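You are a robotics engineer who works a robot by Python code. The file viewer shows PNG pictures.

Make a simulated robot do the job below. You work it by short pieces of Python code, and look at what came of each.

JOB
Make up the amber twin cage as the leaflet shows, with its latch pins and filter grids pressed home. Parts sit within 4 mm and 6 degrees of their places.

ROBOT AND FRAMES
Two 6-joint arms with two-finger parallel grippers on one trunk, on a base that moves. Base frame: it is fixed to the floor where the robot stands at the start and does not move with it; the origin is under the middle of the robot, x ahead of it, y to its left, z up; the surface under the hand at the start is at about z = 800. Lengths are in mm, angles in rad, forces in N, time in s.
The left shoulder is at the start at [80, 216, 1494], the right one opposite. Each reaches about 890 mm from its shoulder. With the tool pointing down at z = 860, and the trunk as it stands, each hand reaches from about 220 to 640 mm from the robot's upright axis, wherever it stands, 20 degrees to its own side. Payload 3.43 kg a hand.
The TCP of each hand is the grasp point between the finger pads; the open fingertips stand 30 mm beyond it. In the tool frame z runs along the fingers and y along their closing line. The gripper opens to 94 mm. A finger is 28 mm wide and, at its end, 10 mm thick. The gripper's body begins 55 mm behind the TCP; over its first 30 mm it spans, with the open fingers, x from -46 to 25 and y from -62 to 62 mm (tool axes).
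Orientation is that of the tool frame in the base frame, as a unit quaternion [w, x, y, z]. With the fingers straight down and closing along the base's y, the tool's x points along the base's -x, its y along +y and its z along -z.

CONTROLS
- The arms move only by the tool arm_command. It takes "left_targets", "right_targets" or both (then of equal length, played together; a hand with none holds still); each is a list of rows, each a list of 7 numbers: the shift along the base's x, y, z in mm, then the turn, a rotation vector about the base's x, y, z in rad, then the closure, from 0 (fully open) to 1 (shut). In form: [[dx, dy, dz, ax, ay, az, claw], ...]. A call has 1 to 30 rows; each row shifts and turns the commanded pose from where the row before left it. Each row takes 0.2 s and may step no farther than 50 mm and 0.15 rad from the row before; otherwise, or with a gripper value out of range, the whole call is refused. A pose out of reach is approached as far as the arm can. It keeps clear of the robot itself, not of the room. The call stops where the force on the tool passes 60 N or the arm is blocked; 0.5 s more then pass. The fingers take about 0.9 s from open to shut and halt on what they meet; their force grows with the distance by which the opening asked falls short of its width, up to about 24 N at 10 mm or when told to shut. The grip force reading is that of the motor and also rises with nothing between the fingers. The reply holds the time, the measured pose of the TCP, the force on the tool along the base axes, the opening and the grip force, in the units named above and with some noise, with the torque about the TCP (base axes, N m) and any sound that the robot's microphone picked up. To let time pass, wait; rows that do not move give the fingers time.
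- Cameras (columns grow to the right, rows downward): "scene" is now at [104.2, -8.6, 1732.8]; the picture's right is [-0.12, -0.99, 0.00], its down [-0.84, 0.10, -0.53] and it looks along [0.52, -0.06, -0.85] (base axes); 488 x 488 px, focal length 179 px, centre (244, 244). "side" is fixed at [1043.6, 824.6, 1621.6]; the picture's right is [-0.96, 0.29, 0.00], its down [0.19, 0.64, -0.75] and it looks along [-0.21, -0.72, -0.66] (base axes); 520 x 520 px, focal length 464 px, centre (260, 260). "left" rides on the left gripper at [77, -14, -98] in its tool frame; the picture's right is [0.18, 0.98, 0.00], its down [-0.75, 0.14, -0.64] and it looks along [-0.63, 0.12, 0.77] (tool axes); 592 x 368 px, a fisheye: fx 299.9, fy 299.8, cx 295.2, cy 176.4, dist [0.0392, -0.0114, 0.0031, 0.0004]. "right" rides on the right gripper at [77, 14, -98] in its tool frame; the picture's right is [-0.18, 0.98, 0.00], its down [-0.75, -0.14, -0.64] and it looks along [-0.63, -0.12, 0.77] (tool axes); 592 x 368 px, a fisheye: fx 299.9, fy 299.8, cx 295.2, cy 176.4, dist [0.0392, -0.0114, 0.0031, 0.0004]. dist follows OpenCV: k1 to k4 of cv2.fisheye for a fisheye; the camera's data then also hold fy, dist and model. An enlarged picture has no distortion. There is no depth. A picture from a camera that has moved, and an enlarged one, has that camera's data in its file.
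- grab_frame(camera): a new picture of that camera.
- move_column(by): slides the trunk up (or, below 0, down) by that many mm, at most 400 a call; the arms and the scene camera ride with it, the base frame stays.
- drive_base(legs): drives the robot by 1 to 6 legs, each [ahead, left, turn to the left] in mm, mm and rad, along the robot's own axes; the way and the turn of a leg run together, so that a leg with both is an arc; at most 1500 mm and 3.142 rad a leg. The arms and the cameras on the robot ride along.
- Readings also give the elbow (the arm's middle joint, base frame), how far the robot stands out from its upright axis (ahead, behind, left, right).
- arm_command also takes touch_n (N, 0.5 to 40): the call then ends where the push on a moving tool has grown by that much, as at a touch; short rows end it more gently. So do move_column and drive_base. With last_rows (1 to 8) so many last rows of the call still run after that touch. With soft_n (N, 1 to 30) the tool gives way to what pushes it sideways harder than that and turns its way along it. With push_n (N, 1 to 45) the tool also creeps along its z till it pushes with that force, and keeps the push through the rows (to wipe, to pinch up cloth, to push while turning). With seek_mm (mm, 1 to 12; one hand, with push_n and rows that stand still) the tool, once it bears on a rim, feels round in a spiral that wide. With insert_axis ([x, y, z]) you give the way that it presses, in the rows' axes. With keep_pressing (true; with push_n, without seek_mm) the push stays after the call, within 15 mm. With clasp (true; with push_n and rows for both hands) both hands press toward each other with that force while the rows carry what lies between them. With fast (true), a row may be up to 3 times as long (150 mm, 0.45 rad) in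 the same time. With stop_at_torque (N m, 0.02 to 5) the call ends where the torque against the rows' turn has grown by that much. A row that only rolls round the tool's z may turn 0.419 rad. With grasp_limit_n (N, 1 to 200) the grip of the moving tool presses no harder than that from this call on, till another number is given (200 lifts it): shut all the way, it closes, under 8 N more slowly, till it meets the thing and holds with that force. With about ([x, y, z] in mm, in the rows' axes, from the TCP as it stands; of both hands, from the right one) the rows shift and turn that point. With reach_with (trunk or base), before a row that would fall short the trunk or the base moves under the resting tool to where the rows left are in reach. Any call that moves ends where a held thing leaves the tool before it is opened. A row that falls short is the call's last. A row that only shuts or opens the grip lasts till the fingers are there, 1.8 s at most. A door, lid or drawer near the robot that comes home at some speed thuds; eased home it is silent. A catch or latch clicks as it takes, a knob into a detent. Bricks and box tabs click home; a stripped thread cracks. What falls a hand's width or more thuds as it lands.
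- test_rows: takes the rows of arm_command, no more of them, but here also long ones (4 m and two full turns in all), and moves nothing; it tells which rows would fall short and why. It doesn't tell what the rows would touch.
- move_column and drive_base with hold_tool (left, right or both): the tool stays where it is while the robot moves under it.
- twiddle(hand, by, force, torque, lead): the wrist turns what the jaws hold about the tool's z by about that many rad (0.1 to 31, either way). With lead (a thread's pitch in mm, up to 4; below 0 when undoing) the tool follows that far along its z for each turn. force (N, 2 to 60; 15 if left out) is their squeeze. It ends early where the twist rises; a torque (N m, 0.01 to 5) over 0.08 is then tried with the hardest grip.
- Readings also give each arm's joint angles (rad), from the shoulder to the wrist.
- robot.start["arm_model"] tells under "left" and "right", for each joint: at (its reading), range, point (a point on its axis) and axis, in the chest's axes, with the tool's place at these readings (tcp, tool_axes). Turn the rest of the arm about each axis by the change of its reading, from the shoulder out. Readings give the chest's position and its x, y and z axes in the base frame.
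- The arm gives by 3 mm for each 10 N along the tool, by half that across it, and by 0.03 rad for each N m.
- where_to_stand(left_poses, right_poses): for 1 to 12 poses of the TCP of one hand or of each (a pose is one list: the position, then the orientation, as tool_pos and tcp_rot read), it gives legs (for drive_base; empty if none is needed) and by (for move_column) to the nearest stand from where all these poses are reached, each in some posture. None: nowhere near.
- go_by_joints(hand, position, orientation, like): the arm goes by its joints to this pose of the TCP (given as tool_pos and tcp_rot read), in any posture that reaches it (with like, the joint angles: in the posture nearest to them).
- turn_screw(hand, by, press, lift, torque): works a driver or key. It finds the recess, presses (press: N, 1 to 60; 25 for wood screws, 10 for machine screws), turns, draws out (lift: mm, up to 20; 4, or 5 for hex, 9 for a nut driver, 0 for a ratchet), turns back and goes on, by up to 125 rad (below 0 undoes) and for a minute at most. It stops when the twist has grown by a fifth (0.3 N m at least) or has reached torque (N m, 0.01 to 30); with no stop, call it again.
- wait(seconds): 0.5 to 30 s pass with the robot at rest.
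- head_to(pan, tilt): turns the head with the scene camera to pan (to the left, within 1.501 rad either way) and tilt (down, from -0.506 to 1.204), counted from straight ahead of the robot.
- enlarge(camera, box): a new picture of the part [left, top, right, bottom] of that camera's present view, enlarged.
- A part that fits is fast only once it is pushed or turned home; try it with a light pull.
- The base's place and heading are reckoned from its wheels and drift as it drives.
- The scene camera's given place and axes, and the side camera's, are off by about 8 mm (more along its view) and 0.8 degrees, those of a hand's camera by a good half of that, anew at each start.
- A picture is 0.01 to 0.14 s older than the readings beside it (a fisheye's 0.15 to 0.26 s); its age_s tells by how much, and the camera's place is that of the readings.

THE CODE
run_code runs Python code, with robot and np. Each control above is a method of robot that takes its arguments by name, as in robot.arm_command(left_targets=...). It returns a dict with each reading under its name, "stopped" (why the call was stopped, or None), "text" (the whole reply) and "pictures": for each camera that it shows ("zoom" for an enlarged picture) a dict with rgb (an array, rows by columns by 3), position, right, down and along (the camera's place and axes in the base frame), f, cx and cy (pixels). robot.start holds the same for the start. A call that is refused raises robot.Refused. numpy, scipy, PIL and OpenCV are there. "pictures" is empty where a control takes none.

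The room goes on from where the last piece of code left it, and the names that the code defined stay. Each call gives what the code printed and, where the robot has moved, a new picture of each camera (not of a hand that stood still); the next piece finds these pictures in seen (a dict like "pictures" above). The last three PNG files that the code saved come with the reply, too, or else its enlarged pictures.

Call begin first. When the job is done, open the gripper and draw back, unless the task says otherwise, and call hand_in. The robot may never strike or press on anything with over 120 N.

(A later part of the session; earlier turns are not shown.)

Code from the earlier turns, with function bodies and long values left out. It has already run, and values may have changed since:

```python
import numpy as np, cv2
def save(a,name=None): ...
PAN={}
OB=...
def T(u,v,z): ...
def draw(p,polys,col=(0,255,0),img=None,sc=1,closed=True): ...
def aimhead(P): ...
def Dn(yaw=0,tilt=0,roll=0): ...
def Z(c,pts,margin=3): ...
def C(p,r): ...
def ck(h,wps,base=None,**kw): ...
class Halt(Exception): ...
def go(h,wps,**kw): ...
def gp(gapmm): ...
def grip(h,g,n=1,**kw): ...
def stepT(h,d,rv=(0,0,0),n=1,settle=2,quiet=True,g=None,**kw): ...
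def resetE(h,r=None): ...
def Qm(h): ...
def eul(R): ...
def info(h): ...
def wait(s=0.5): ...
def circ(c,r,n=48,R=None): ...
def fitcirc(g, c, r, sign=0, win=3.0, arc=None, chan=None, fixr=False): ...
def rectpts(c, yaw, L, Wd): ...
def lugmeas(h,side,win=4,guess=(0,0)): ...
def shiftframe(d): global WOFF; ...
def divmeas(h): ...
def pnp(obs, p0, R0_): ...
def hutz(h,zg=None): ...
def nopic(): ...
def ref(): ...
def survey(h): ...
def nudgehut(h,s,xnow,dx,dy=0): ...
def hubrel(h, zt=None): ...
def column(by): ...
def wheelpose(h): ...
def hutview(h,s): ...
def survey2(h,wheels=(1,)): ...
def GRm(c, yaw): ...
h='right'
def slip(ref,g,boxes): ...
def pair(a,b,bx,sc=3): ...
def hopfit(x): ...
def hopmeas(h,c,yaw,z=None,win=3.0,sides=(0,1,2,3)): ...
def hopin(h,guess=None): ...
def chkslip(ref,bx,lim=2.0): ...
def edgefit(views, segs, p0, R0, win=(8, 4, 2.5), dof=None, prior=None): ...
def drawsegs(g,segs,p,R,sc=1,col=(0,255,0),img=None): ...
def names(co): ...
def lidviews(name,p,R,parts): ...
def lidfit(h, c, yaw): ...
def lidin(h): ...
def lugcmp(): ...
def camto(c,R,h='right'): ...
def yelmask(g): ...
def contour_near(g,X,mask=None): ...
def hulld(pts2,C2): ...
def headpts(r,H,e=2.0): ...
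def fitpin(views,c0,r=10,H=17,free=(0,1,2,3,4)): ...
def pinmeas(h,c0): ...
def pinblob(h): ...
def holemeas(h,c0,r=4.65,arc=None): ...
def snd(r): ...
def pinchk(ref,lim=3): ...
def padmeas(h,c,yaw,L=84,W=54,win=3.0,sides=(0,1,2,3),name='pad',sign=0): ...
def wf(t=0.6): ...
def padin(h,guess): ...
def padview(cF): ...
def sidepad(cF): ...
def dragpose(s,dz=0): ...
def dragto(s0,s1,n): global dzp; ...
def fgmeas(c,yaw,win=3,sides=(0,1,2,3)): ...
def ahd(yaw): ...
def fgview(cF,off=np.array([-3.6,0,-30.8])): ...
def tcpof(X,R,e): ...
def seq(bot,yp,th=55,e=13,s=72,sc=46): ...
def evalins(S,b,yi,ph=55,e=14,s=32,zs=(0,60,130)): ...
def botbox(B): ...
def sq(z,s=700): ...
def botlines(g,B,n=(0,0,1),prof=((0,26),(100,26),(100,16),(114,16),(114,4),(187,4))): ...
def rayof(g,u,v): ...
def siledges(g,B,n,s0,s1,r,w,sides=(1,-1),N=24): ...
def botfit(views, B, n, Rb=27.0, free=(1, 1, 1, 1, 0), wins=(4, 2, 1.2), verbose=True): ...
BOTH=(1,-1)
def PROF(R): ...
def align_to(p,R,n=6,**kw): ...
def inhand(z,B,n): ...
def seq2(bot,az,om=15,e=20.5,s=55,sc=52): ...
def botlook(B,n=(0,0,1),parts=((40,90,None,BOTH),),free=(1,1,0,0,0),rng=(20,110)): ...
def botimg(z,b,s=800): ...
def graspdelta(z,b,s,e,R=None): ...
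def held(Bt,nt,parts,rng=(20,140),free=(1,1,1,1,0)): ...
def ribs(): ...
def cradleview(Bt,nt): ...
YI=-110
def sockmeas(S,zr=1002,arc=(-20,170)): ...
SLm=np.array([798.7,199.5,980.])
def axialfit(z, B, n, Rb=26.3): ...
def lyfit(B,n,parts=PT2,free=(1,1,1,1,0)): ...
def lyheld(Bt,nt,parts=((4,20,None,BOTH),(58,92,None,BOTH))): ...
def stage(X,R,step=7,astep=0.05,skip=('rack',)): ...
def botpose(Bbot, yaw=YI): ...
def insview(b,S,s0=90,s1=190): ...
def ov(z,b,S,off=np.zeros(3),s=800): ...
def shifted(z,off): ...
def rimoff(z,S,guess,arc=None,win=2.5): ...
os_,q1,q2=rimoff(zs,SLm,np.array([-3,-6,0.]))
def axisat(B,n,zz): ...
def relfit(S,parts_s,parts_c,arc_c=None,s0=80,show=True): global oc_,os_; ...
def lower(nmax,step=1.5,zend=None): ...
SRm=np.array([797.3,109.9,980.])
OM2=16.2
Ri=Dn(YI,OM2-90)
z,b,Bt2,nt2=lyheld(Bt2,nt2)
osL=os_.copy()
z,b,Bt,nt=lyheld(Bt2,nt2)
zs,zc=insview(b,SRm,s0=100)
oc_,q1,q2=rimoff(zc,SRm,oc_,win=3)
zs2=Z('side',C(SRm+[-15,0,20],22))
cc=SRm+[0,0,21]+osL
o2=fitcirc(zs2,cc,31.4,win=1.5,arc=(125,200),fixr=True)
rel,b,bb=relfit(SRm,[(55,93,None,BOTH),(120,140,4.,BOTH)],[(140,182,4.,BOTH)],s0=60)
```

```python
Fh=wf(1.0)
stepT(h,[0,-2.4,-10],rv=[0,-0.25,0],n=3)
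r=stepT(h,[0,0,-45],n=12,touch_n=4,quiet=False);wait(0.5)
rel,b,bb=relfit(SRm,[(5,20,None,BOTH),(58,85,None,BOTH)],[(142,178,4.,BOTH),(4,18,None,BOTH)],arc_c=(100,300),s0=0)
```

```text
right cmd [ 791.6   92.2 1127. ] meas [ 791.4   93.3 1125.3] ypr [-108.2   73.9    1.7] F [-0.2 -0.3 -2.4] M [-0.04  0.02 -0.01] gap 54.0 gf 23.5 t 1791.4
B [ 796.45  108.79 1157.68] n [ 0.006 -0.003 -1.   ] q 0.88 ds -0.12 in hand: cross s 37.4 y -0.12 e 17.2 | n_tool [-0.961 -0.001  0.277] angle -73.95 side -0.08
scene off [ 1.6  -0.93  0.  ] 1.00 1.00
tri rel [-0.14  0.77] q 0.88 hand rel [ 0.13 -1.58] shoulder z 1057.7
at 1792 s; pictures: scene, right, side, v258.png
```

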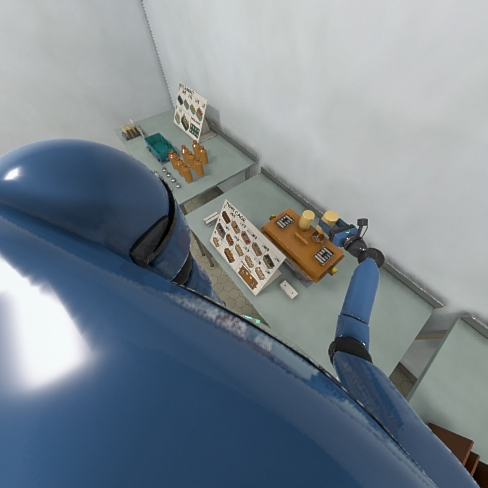

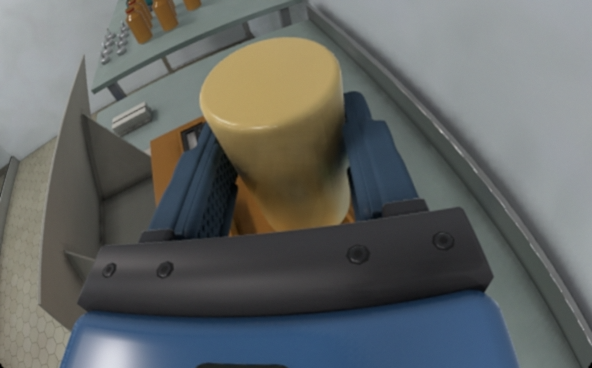

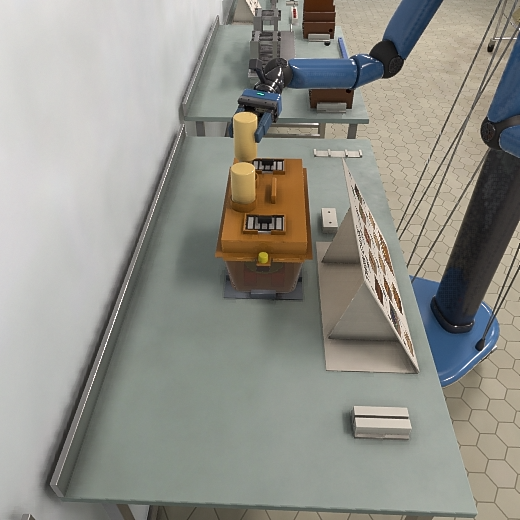

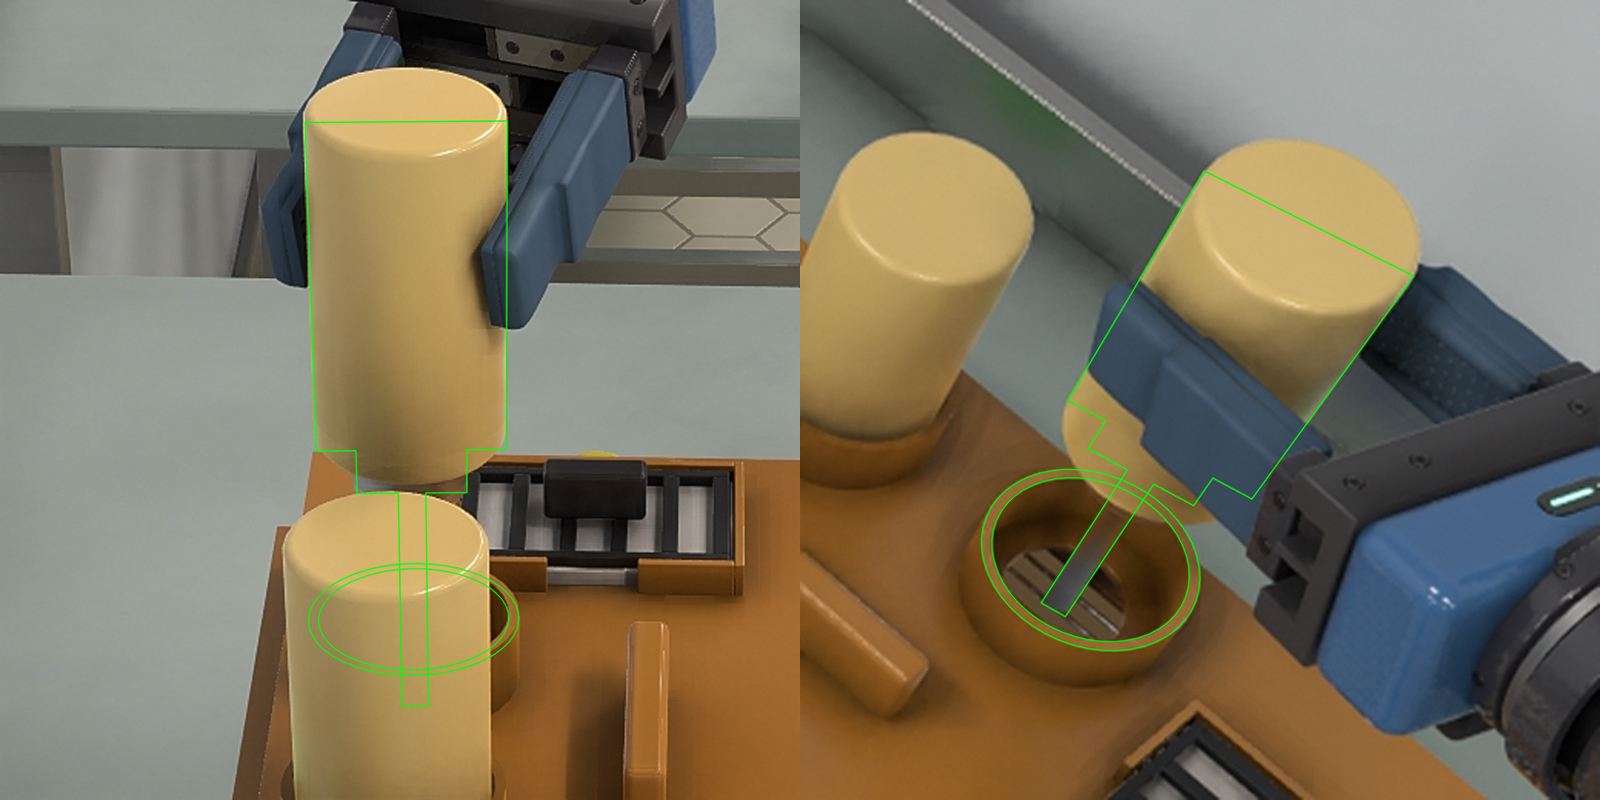

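```python
stepT(h,[0,-0.3,-8],rv=[0.1,0.25,0],n=3)
r=stepT(h,[0,0,-43],n=22,touch_n=3.5,quiet=False);print(wf(0.6)-Fh)
rel,b,bb=relfit(SRm,[(4,20,None,BOTH),(22,42,None,(1,-1))],[(4,20,None,BOTH),(80,93,None,(1,-1))],arc_c=(125,235),s0=0)
```

```text
right cmd [ 791.6   91.9 1076. ] meas [ 791.2   93.1 1075.4] ypr [-110.    74.    -0.2] F [-0.9 -0.2 -3.1] M [0.01 0.04 0.02] gap 54.0 gf 23.3 t 1798.0
[1.251 1.279 0.   ]
B [ 796.49  108.52 1107.5 ] n [-0.002  0.001 -1.   ] q 0.86 ds 0.25 in hand: cross s 37.0 y -0.12 e 17.2 | n_tool [-0.961 -0.001  0.277] angle -73.94 side -0.08
scene off [ 1.63 -0.91  0.  ] 0.97 1.00
tri rel [0.4 0.2] q 0.72 hand rel [-1.04 -1.25] shoulder z 1007.5
at 1799 s; pictures: scene, right, side, v259.png
```

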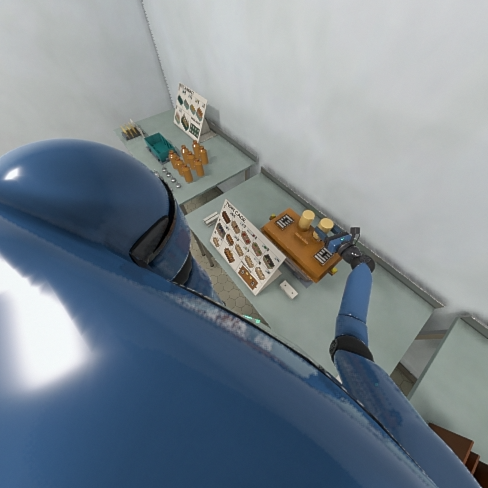

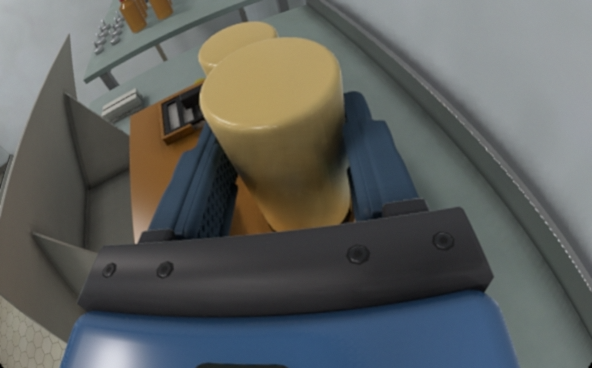

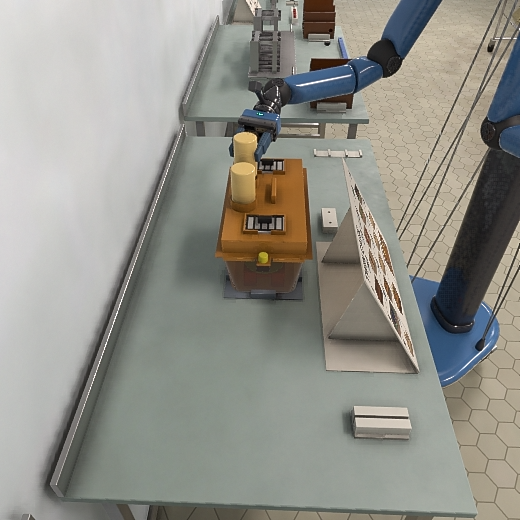

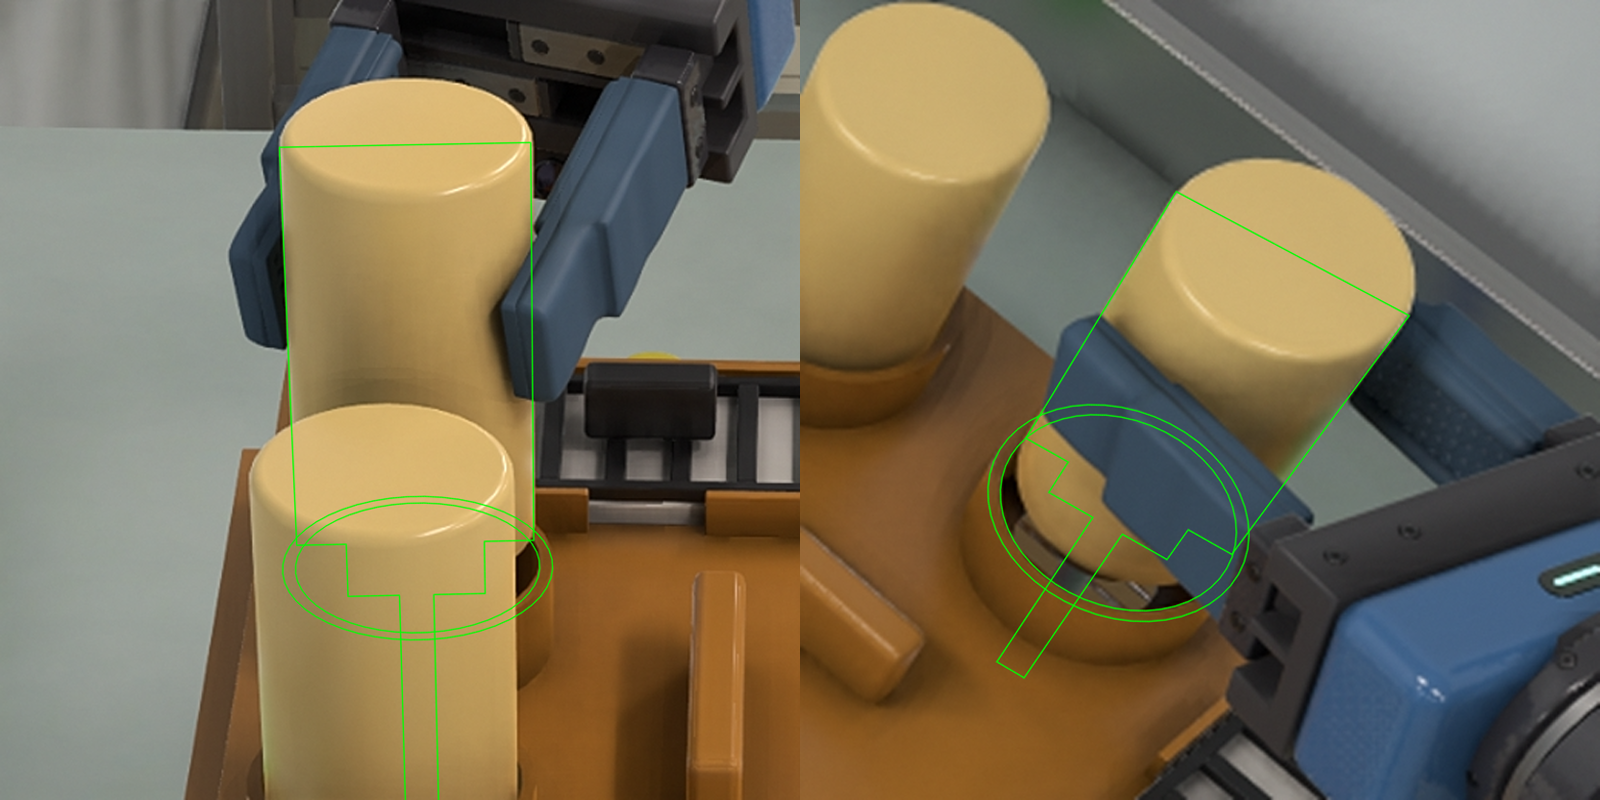

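```python
Fh=wf(1.5)
stepT(h,[-0.1,0,-4],n=3)
dF=lower(9)
rel,b,bb=relfit(SRm,[(4,20,None,BOTH),(22,36,None,(1,-1))],[(4,20,None,BOTH)],arc_c=(135,225),s0=0)
```

```text
[ 2.  -0.   0.1] [ 791.3   93.5 1068.6] [ 791.5   91.9 1070.5] [-0.05  0.   -0.03]
[ 0.7 -0.2  0.3] [ 791.5   93.7 1067.8] [ 791.5   91.9 1069. ] [-0.03  0.02  0.03]
[ 1.2 -0.5  0.5] [ 791.    94.1 1066. ] [ 791.5   91.9 1067.5] [-0.08  0.01  0.02]
[ 2.  -0.4  2. ] [ 791.3   94.3 1064.6] [ 791.5   91.9 1066. ] [-0.03  0.01 -0.05]
[ 1.8 -0.3  0.3] [ 791.7   92.8 1063.4] [ 791.5   91.9 1064.5] [-0.05  0.    0.  ]
[-0.8  0.2  0.5] [ 792.    93.3 1062.2] [ 791.5   91.9 1063. ] [-0.11  0.01  0.01]
[ 0.2 -0.9  0.7] [ 792.    91.9 1059.6] [ 791.5   91.9 1061.5] [-0.06  0.03  0.02]
[ 1.9 -1.  -0.1] [ 791.4   91.9 1058.1] [ 791.5   91.9 1060. ] [-0.03  0.01  0.02]
[ 0.8 -0.6 -0.8] [ 791.7   92.2 1055.5] [ 791.5   91.9 1058.5] [-0.07  0.03  0.01]
B [ 797.5   107.86 1087.43] n [ 0.001  0.004 -1.   ] q 0.89 ds 0.00 in hand: cross s 37.3 y -0.13 e 17.3 | n_tool [-0.96  -0.002  0.279] angle -73.83 side -0.10
scene off [ 1.62 -1.01  0.  ] 1.00 0.93
tri rel [-0.48  0.27] q 0.76 hand rel [ 0.3  -1.65] shoulder z 987.4
at 1813 s; pictures: scene, right, side, v260.png
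```

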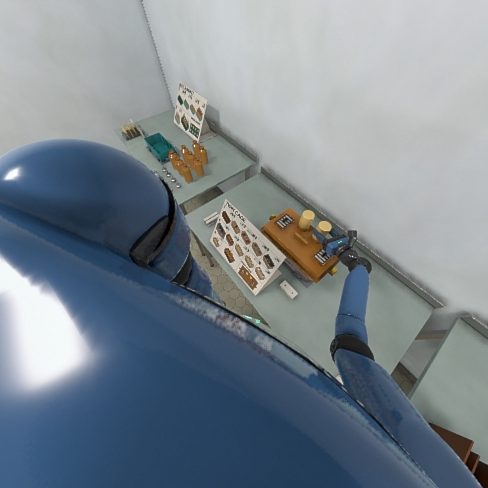

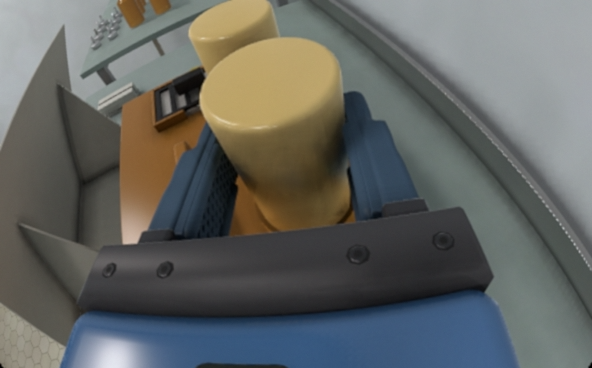

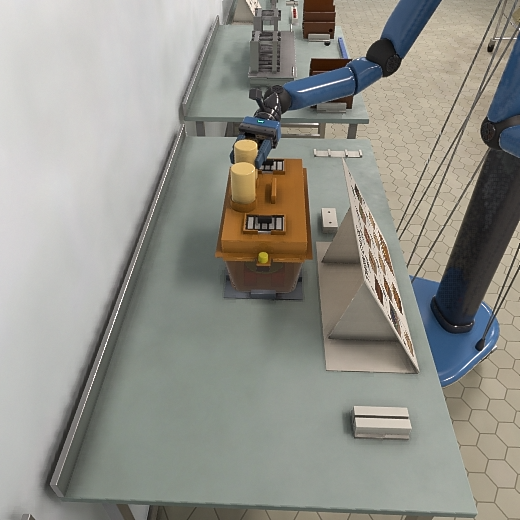

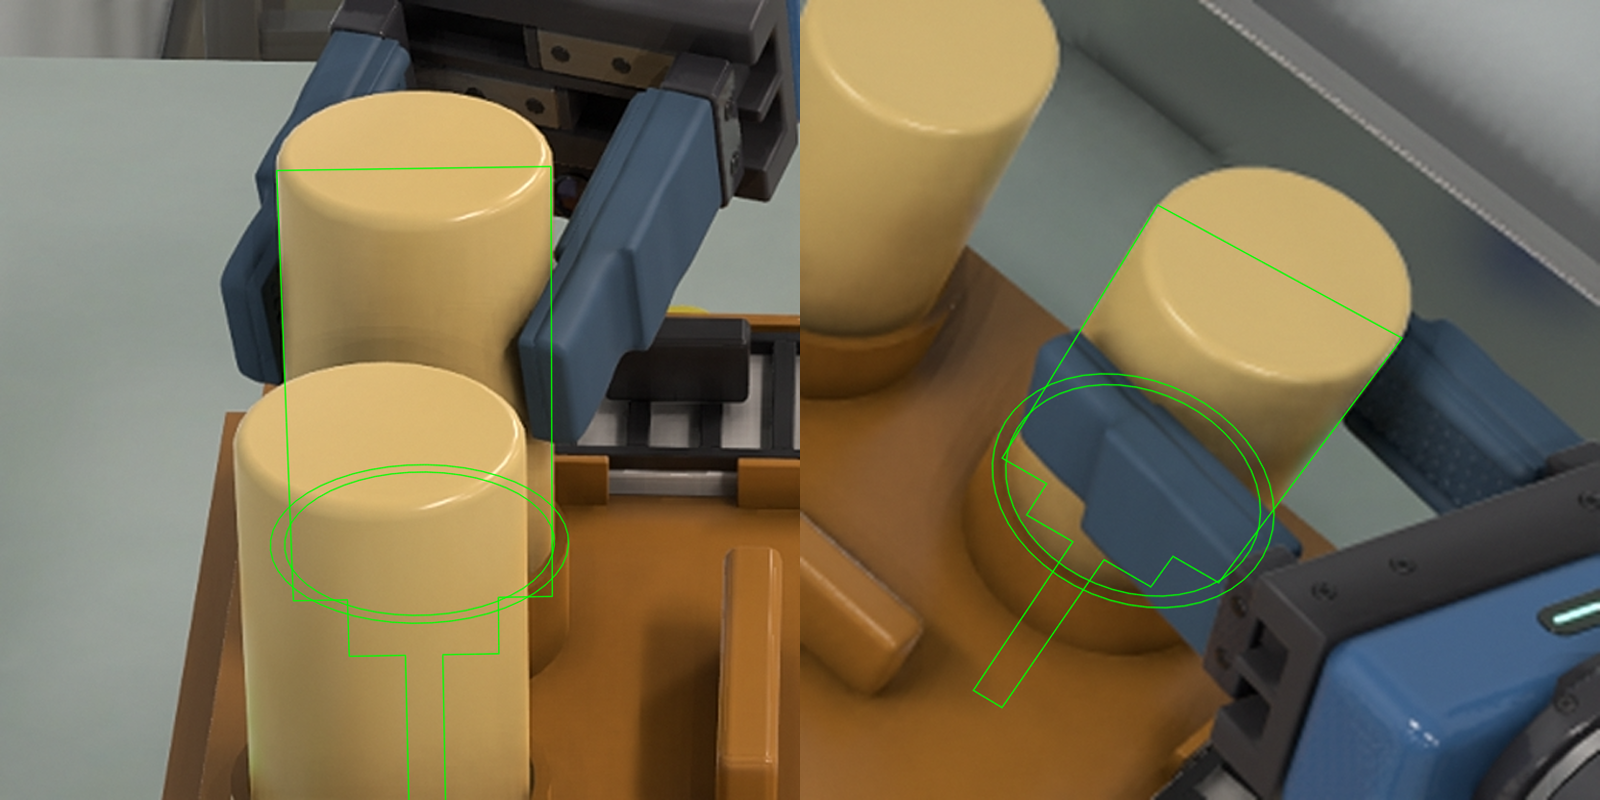

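```python
stepT(h,[0.3,0,-2],n=2)
dF=lower(11,step=1.2)
z,b,Bt,nt=lyheld(Bt2,nt2)
zc=Z('scene',C(SRm+[-20,-50,50],85));zs=Z('side',C(SRm+[-20,-30,50],75))
save(np.hstack([sq(zs,800),sq(zc,800)]))
```

```text
[ 1.7 -1.3 -0.5] [ 790.3   93.4 1053.4] [ 791.8   91.9 1055.3] [-0.06 -0.03 -0.03]
[ 1.4  0.7 -0.8] [ 790.9   92.2 1051.7] [ 791.8   91.9 1054.1] [-0.08  0.01 -0.02]
[ 1.  -0.3 -0.2] [ 791.2   92.8 1051.1] [ 791.8   91.9 1052.9] [-0.07  0.05 -0.01]
[ 0.9 -0.3  1. ] [ 792.1   93.2 1049.4] [ 791.8   91.9 1051.7] [-0.06  0.01  0.  ]
[1.3 0.6 0.4] [ 792.8   93.  1046.7] [ 791.8   91.9 1050.5] [-0.08  0.04  0.  ]
[ 1.  -0.3  0.4] [ 791.4   93.8 1046.5] [ 791.8   91.9 1049.3] [-0.03 -0.02  0.  ]
[ 1.4 -0.1 -0.1] [ 791.5   93.8 1046.5] [ 791.8   91.9 1048.1] [-0.04  0.01 -0.03]
[ 1.  -1.1  4.2] [ 791.4   93.5 1046. ] [ 791.8   91.9 1046.9] [-0.05  0.02  0.  ]
B [ 797.39  109.03 1078.38] n [-0.001  0.008 -1.   ] q 0.86 ds 0.00 in hand: cross s 37.3 y -0.16 e 17.4 | n_tool [-0.96  -0.003  0.281] angle -73.70 side -0.17
at 1825 s; pictures: scene, right, side, v261.png
```

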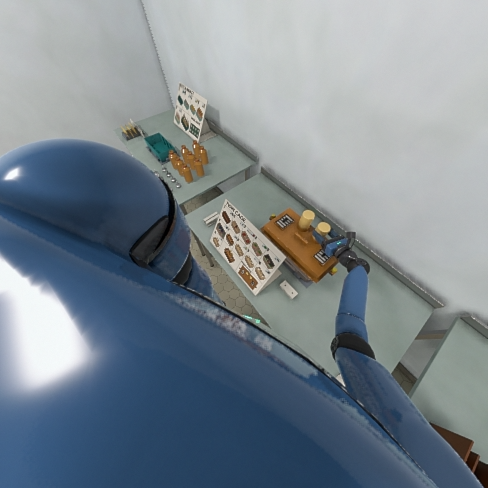

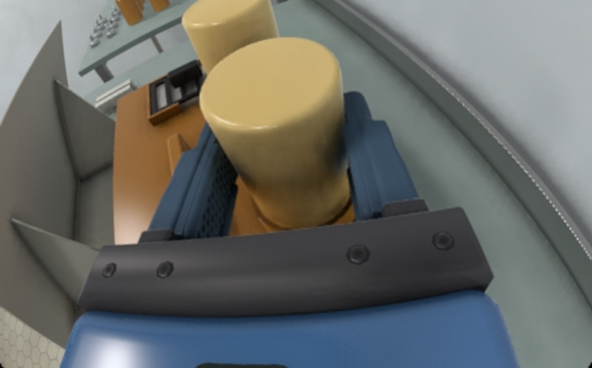

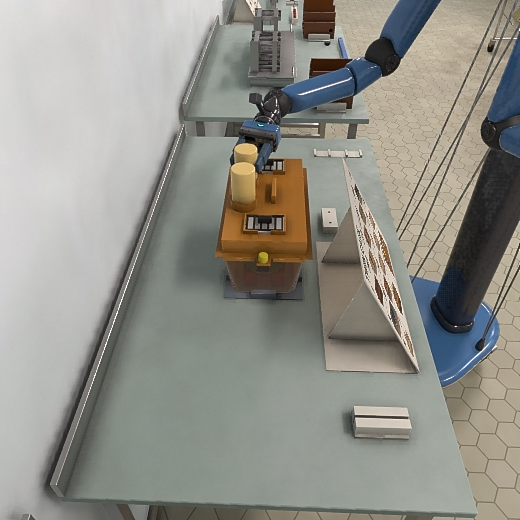

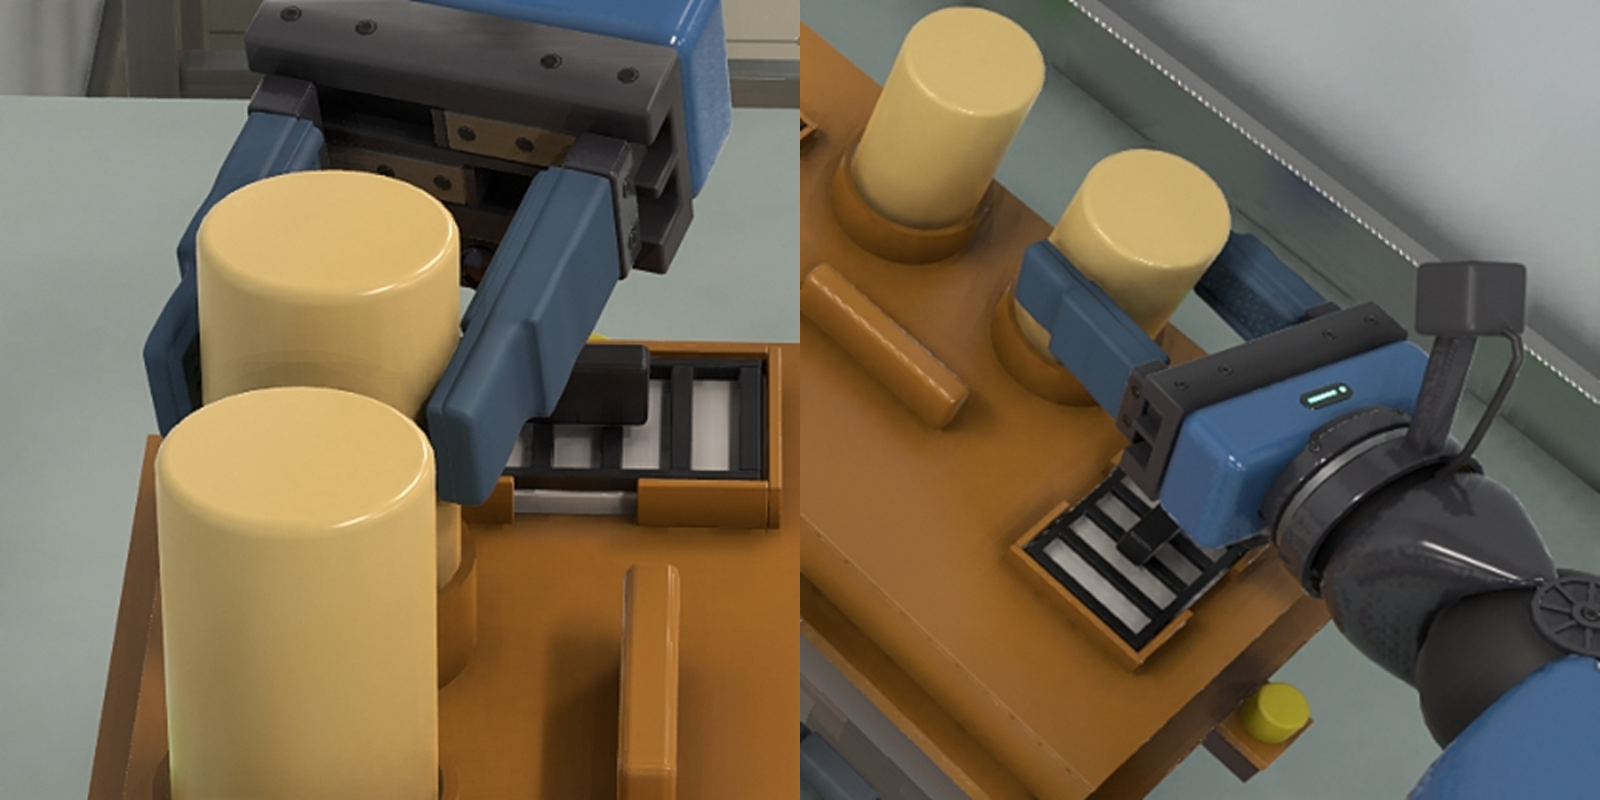

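```python
grip(h,gp(53),2);grip(h,gp(58),2);grip(h,gp(74),2);wait(0.5)
resetE(h)
stepT(h,-Qm(h)[:,2]*55+[0,0,8],n=8,touch_n=4,quiet=False)
stepT(h,-Qm(h)[:,2]*25+[0,0,40],n=4);wait(0.5)
OB['botR']=('c',SRm[:2].copy(),28.,980.,1080.)
zs=Z('side',C(SLm+[0,-45,50],95));zc=Z('scene',C(SLm+[0,-45,50],95))
z,b,Bt,nt=lyfit(SRm+[0,0,98],[0,0,-1.],parts=((5,70,None,BOTH),))
save(np.hstack([sq(zs,620),sq(zc,620),botimg(z,b,620)]))
```

```text
right cmd [ 791.8   91.9 1046.9] meas [ 791.6   93.5 1045.8] ypr [-110.    74.    -0.1] F [-0.2 -0.5  1.7] M [-0.01  0.01  0.02] gap 54.5 gf 2.6 t 1825.2
right cmd [ 791.8   91.9 1046.9] meas [ 791.1   93.2 1046. ] ypr [-110.    74.    -0.1] F [-0.6  0.2 -1. ] M [-0.03 -0.02  0.01] gap 58.5 gf 0.1 t 1826.1
right cmd [ 791.8   91.9 1046.9] meas [ 791.3   92.9 1045.9] ypr [-110.    74.    -0.1] F [-0.1  0.7 -0.7] M [-0.03 -0.01  0.02] gap 74.2 gf 0.1 t 1827.1
right cmd [ 773.1   44.3 1069. ] meas [ 772.9   45.5 1069. ] ypr [-109.8   74.     0. ] F [-0.2 -0.1 -0.2] M [-0.01 -0.01 -0.03] gap 74.2 gf 0.1 t 1830.5
B [ 796.43  108.84 1079.75] n [-0.     0.002 -1.   ] q 1.00 ds -1.75 in hand: cross s -9.8 y 0.35 e 96.4 | n_tool [-0.961 -0.001  0.276] angle -73.99 side -0.06
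at 1832 s; pictures: scene, right, side, v262.png
```

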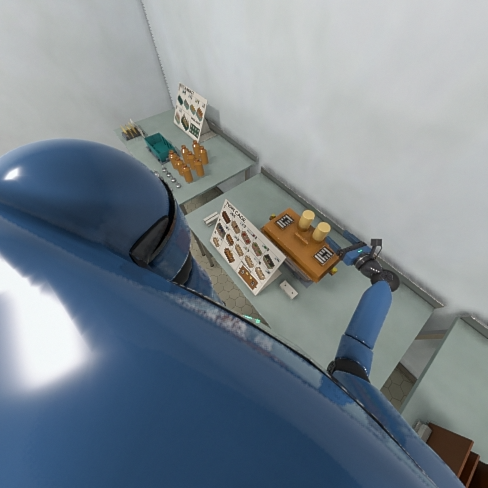

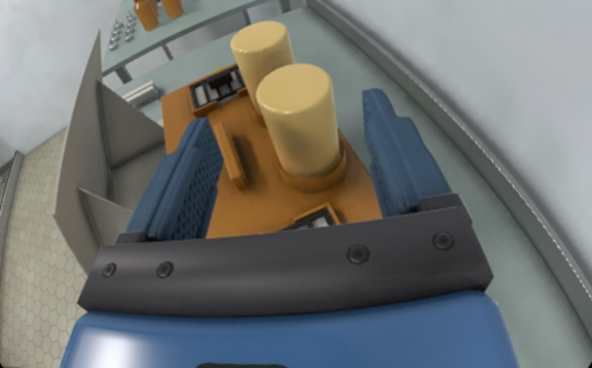

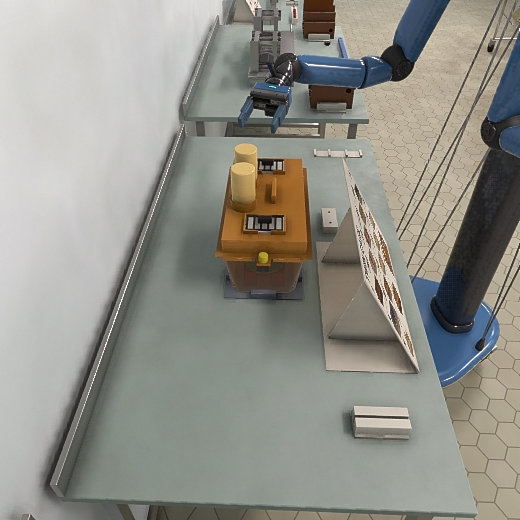

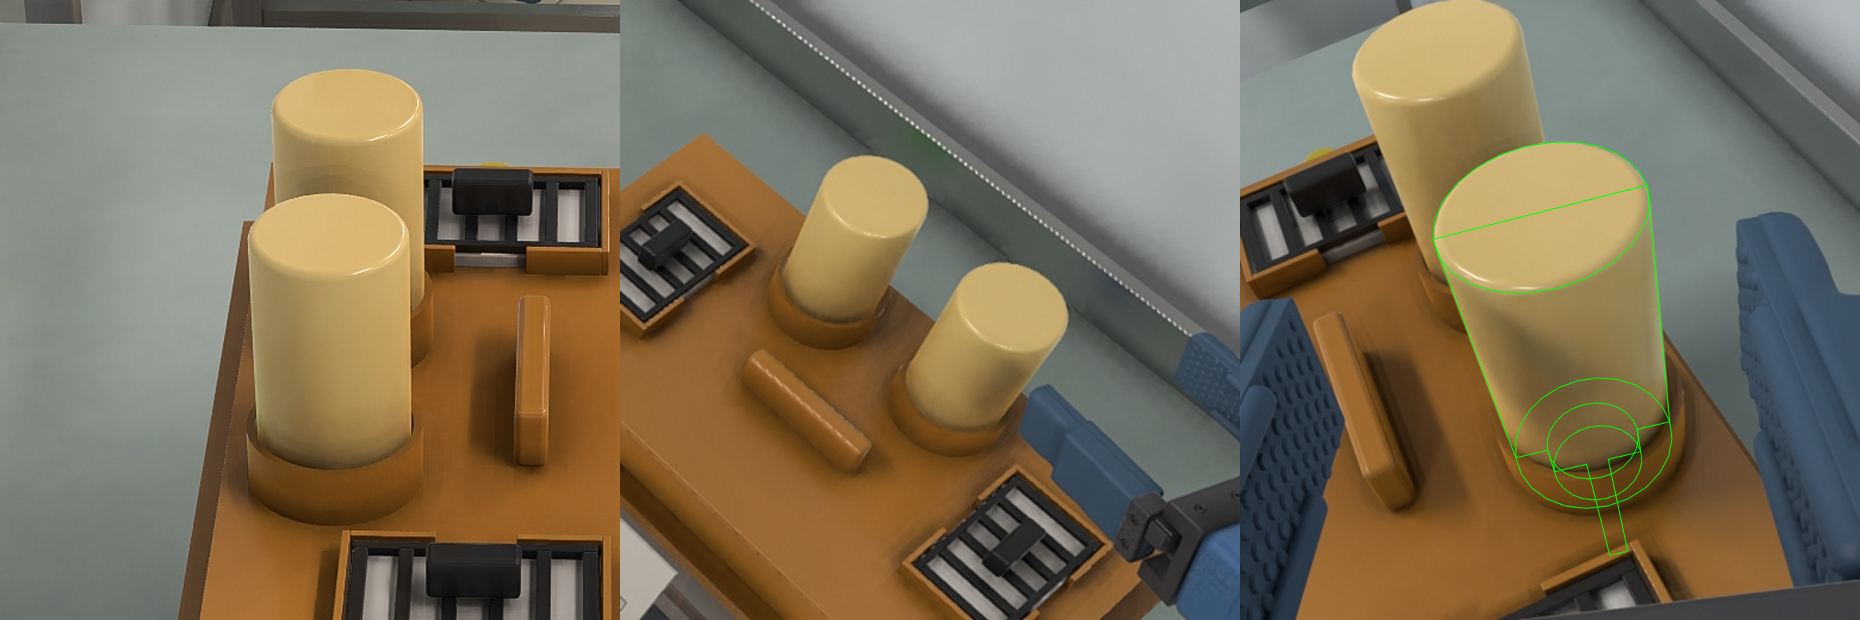

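```python
Rv=Dn(90,40);pv=camto([748,-290,925],Rv)
wps=[([745,-90,1120],Ri),([700,-220,1030],Dn(YI,-30)),([690,-250,990],Dn(-30,0)),([700,-250,980],Dn(90,0)),(pv,Rv)]
print(pv)
go(h,wps,gap=74,mind=25,step=30,astep=0.11)
wait(0.5)
za=Z(h,np.vstack([C(np.array([748,-20,zz]),100) for zz in (880,890)]));zp=Z(h,C(np.array([745.5,-47,950]),32))
save(np.hstack([sq({'rgb':cv2.convertScaleAbs(np.ascontiguousarray(za['rgb'][::-1,::-1]),alpha=1.5)},900),sq({'rgb':cv2.convertScaleAbs(np.ascontiguousarray(zp['rgb'][::-1,::-1]),alpha=1.4)},900)]))
```

```text
[ 762.    -168.021  899.422]
[ 745.  -90. 1120.] err 0.0 mar 0.71 [ 0.17  0.14  0.    1.64  1.21 -1.3   1.88] clr (76, 'botR', 'finger')
[ 700. -220. 1030.] err 0.0 mar 0.29 [ 0.27  0.12  0.    1.76  0.51 -1.71  1.94] clr (112, 'lid', 'finger')
[ 690. -250.  990.] err 0.0 mar 0.15 [ 0.11  0.18  0.    1.64  0.   -1.82  0.59] clr (141, 'llugR', 'finger')
[ 700. -250.  980.] err 0.0 mar 0.19 [ 0.11  0.2   0.    1.58  0.   -1.78 -1.51] clr (145, 'llugR', 'finger')
[ 762. -168.  899.] err 0.0 mar 0.30 [ 0.22  0.49  0.    0.72  0.72 -1.33 -1.84] clr (66, 'table', 'finger')
right cmd [ 762.5 -168.1  899.1] meas [ 764.  -168.4  898.3] ypr [ 89.8 -40.2   0.3] F [ 0.5 -0.   0.8] M [-0.01  0.01  0.01] gap 74.2 gf 0.1 t 1843.7
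at 1844 s; pictures: scene, right, side, v263.png
```

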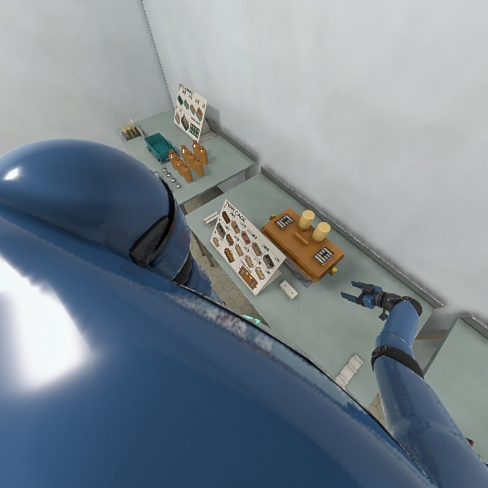

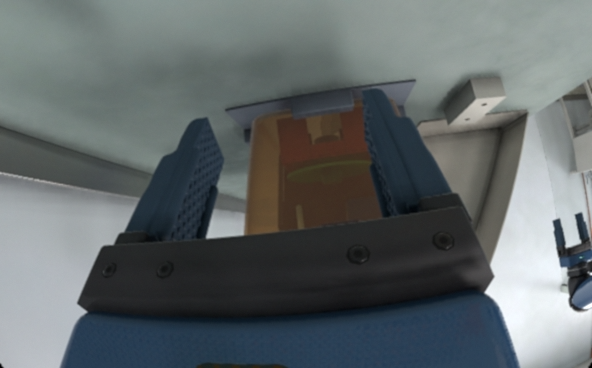

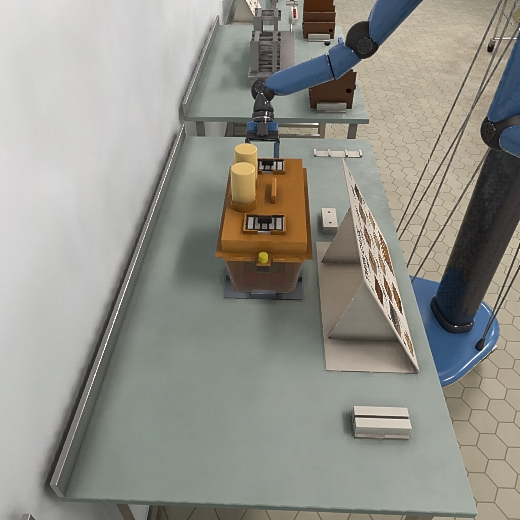

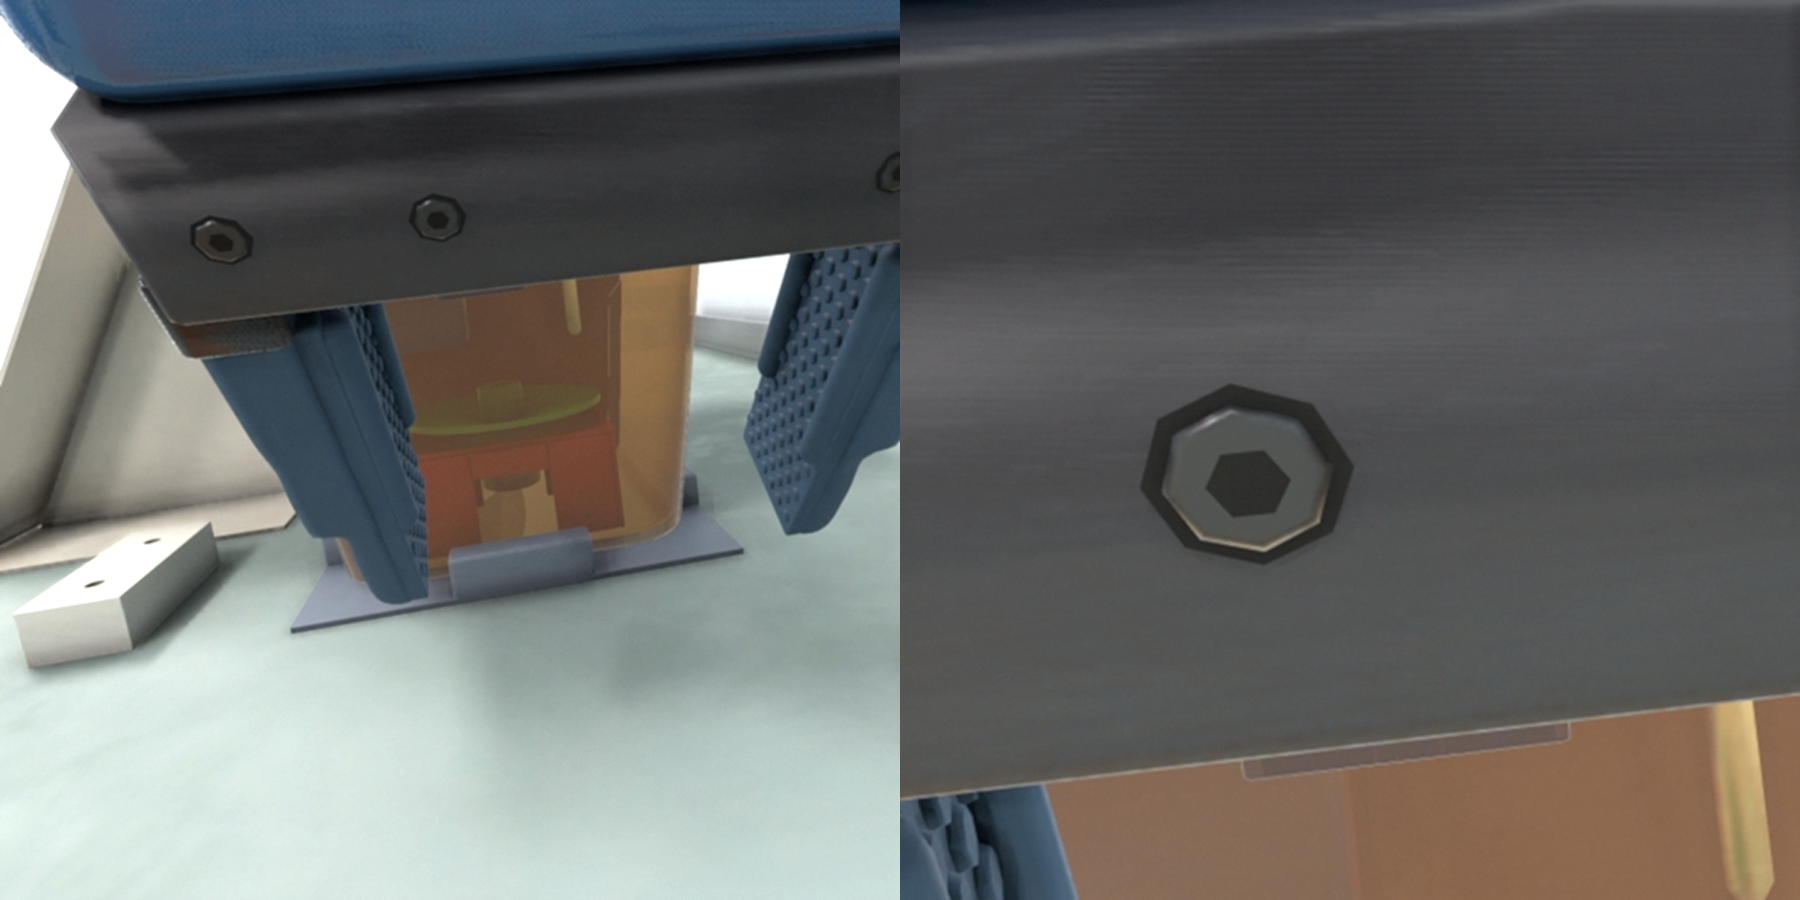

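```python
go(h,[(camto([748,-260,985],Rv),Rv)],gap=74,mind=20,step=20)
wait(0.5)
zp=Z(h,C(np.array([745.5,-47,950]),30))
zl=Z('side',C(np.array([745,352,950]),30))
aimhead(T(748,155,950));zc=Z('scene',np.vstack([rectpts([748,155,zz],0,220,440) for zz in (810,1060)]))
save(np.hstack([sq({'rgb':cv2.convertScaleAbs(np.ascontiguousarray(zp['rgb'][::-1,::-1]),alpha=1.4)},620),sq(zl,620)]))
a=PAN['fin'][0]
save(np.hstack([sq(zc,800),cv2.resize(a,None,fx=0.9,fy=0.9)[:617].repeat(1,0) if False else cv2.copyMakeBorder(cv2.resize(a,None,fx=0.9,fy=0.9),0,800-int(round(a.shape[0]*0.9)),0,0,cv2.BORDER_CONSTANT)]))
```

```text
[ 762. -138.  959.] err 0.0 mar 0.52 [ 0.16  0.41  0.    1.07  0.7  -1.49 -1.62] clr (49, 'llugR', 'finger')
right cmd [ 762.  -138.3  959.1] meas [ 761.9 -139.2  958.1] ypr [ 89.7 -39.9   0.4] F [-0.1 -0.  -0.2] M [0.01 0.   0.  ] gap 74.2 gf 0.0 t 1845.5
at 1847 s; pictures: scene, right, side, v264.png, v265.png
```

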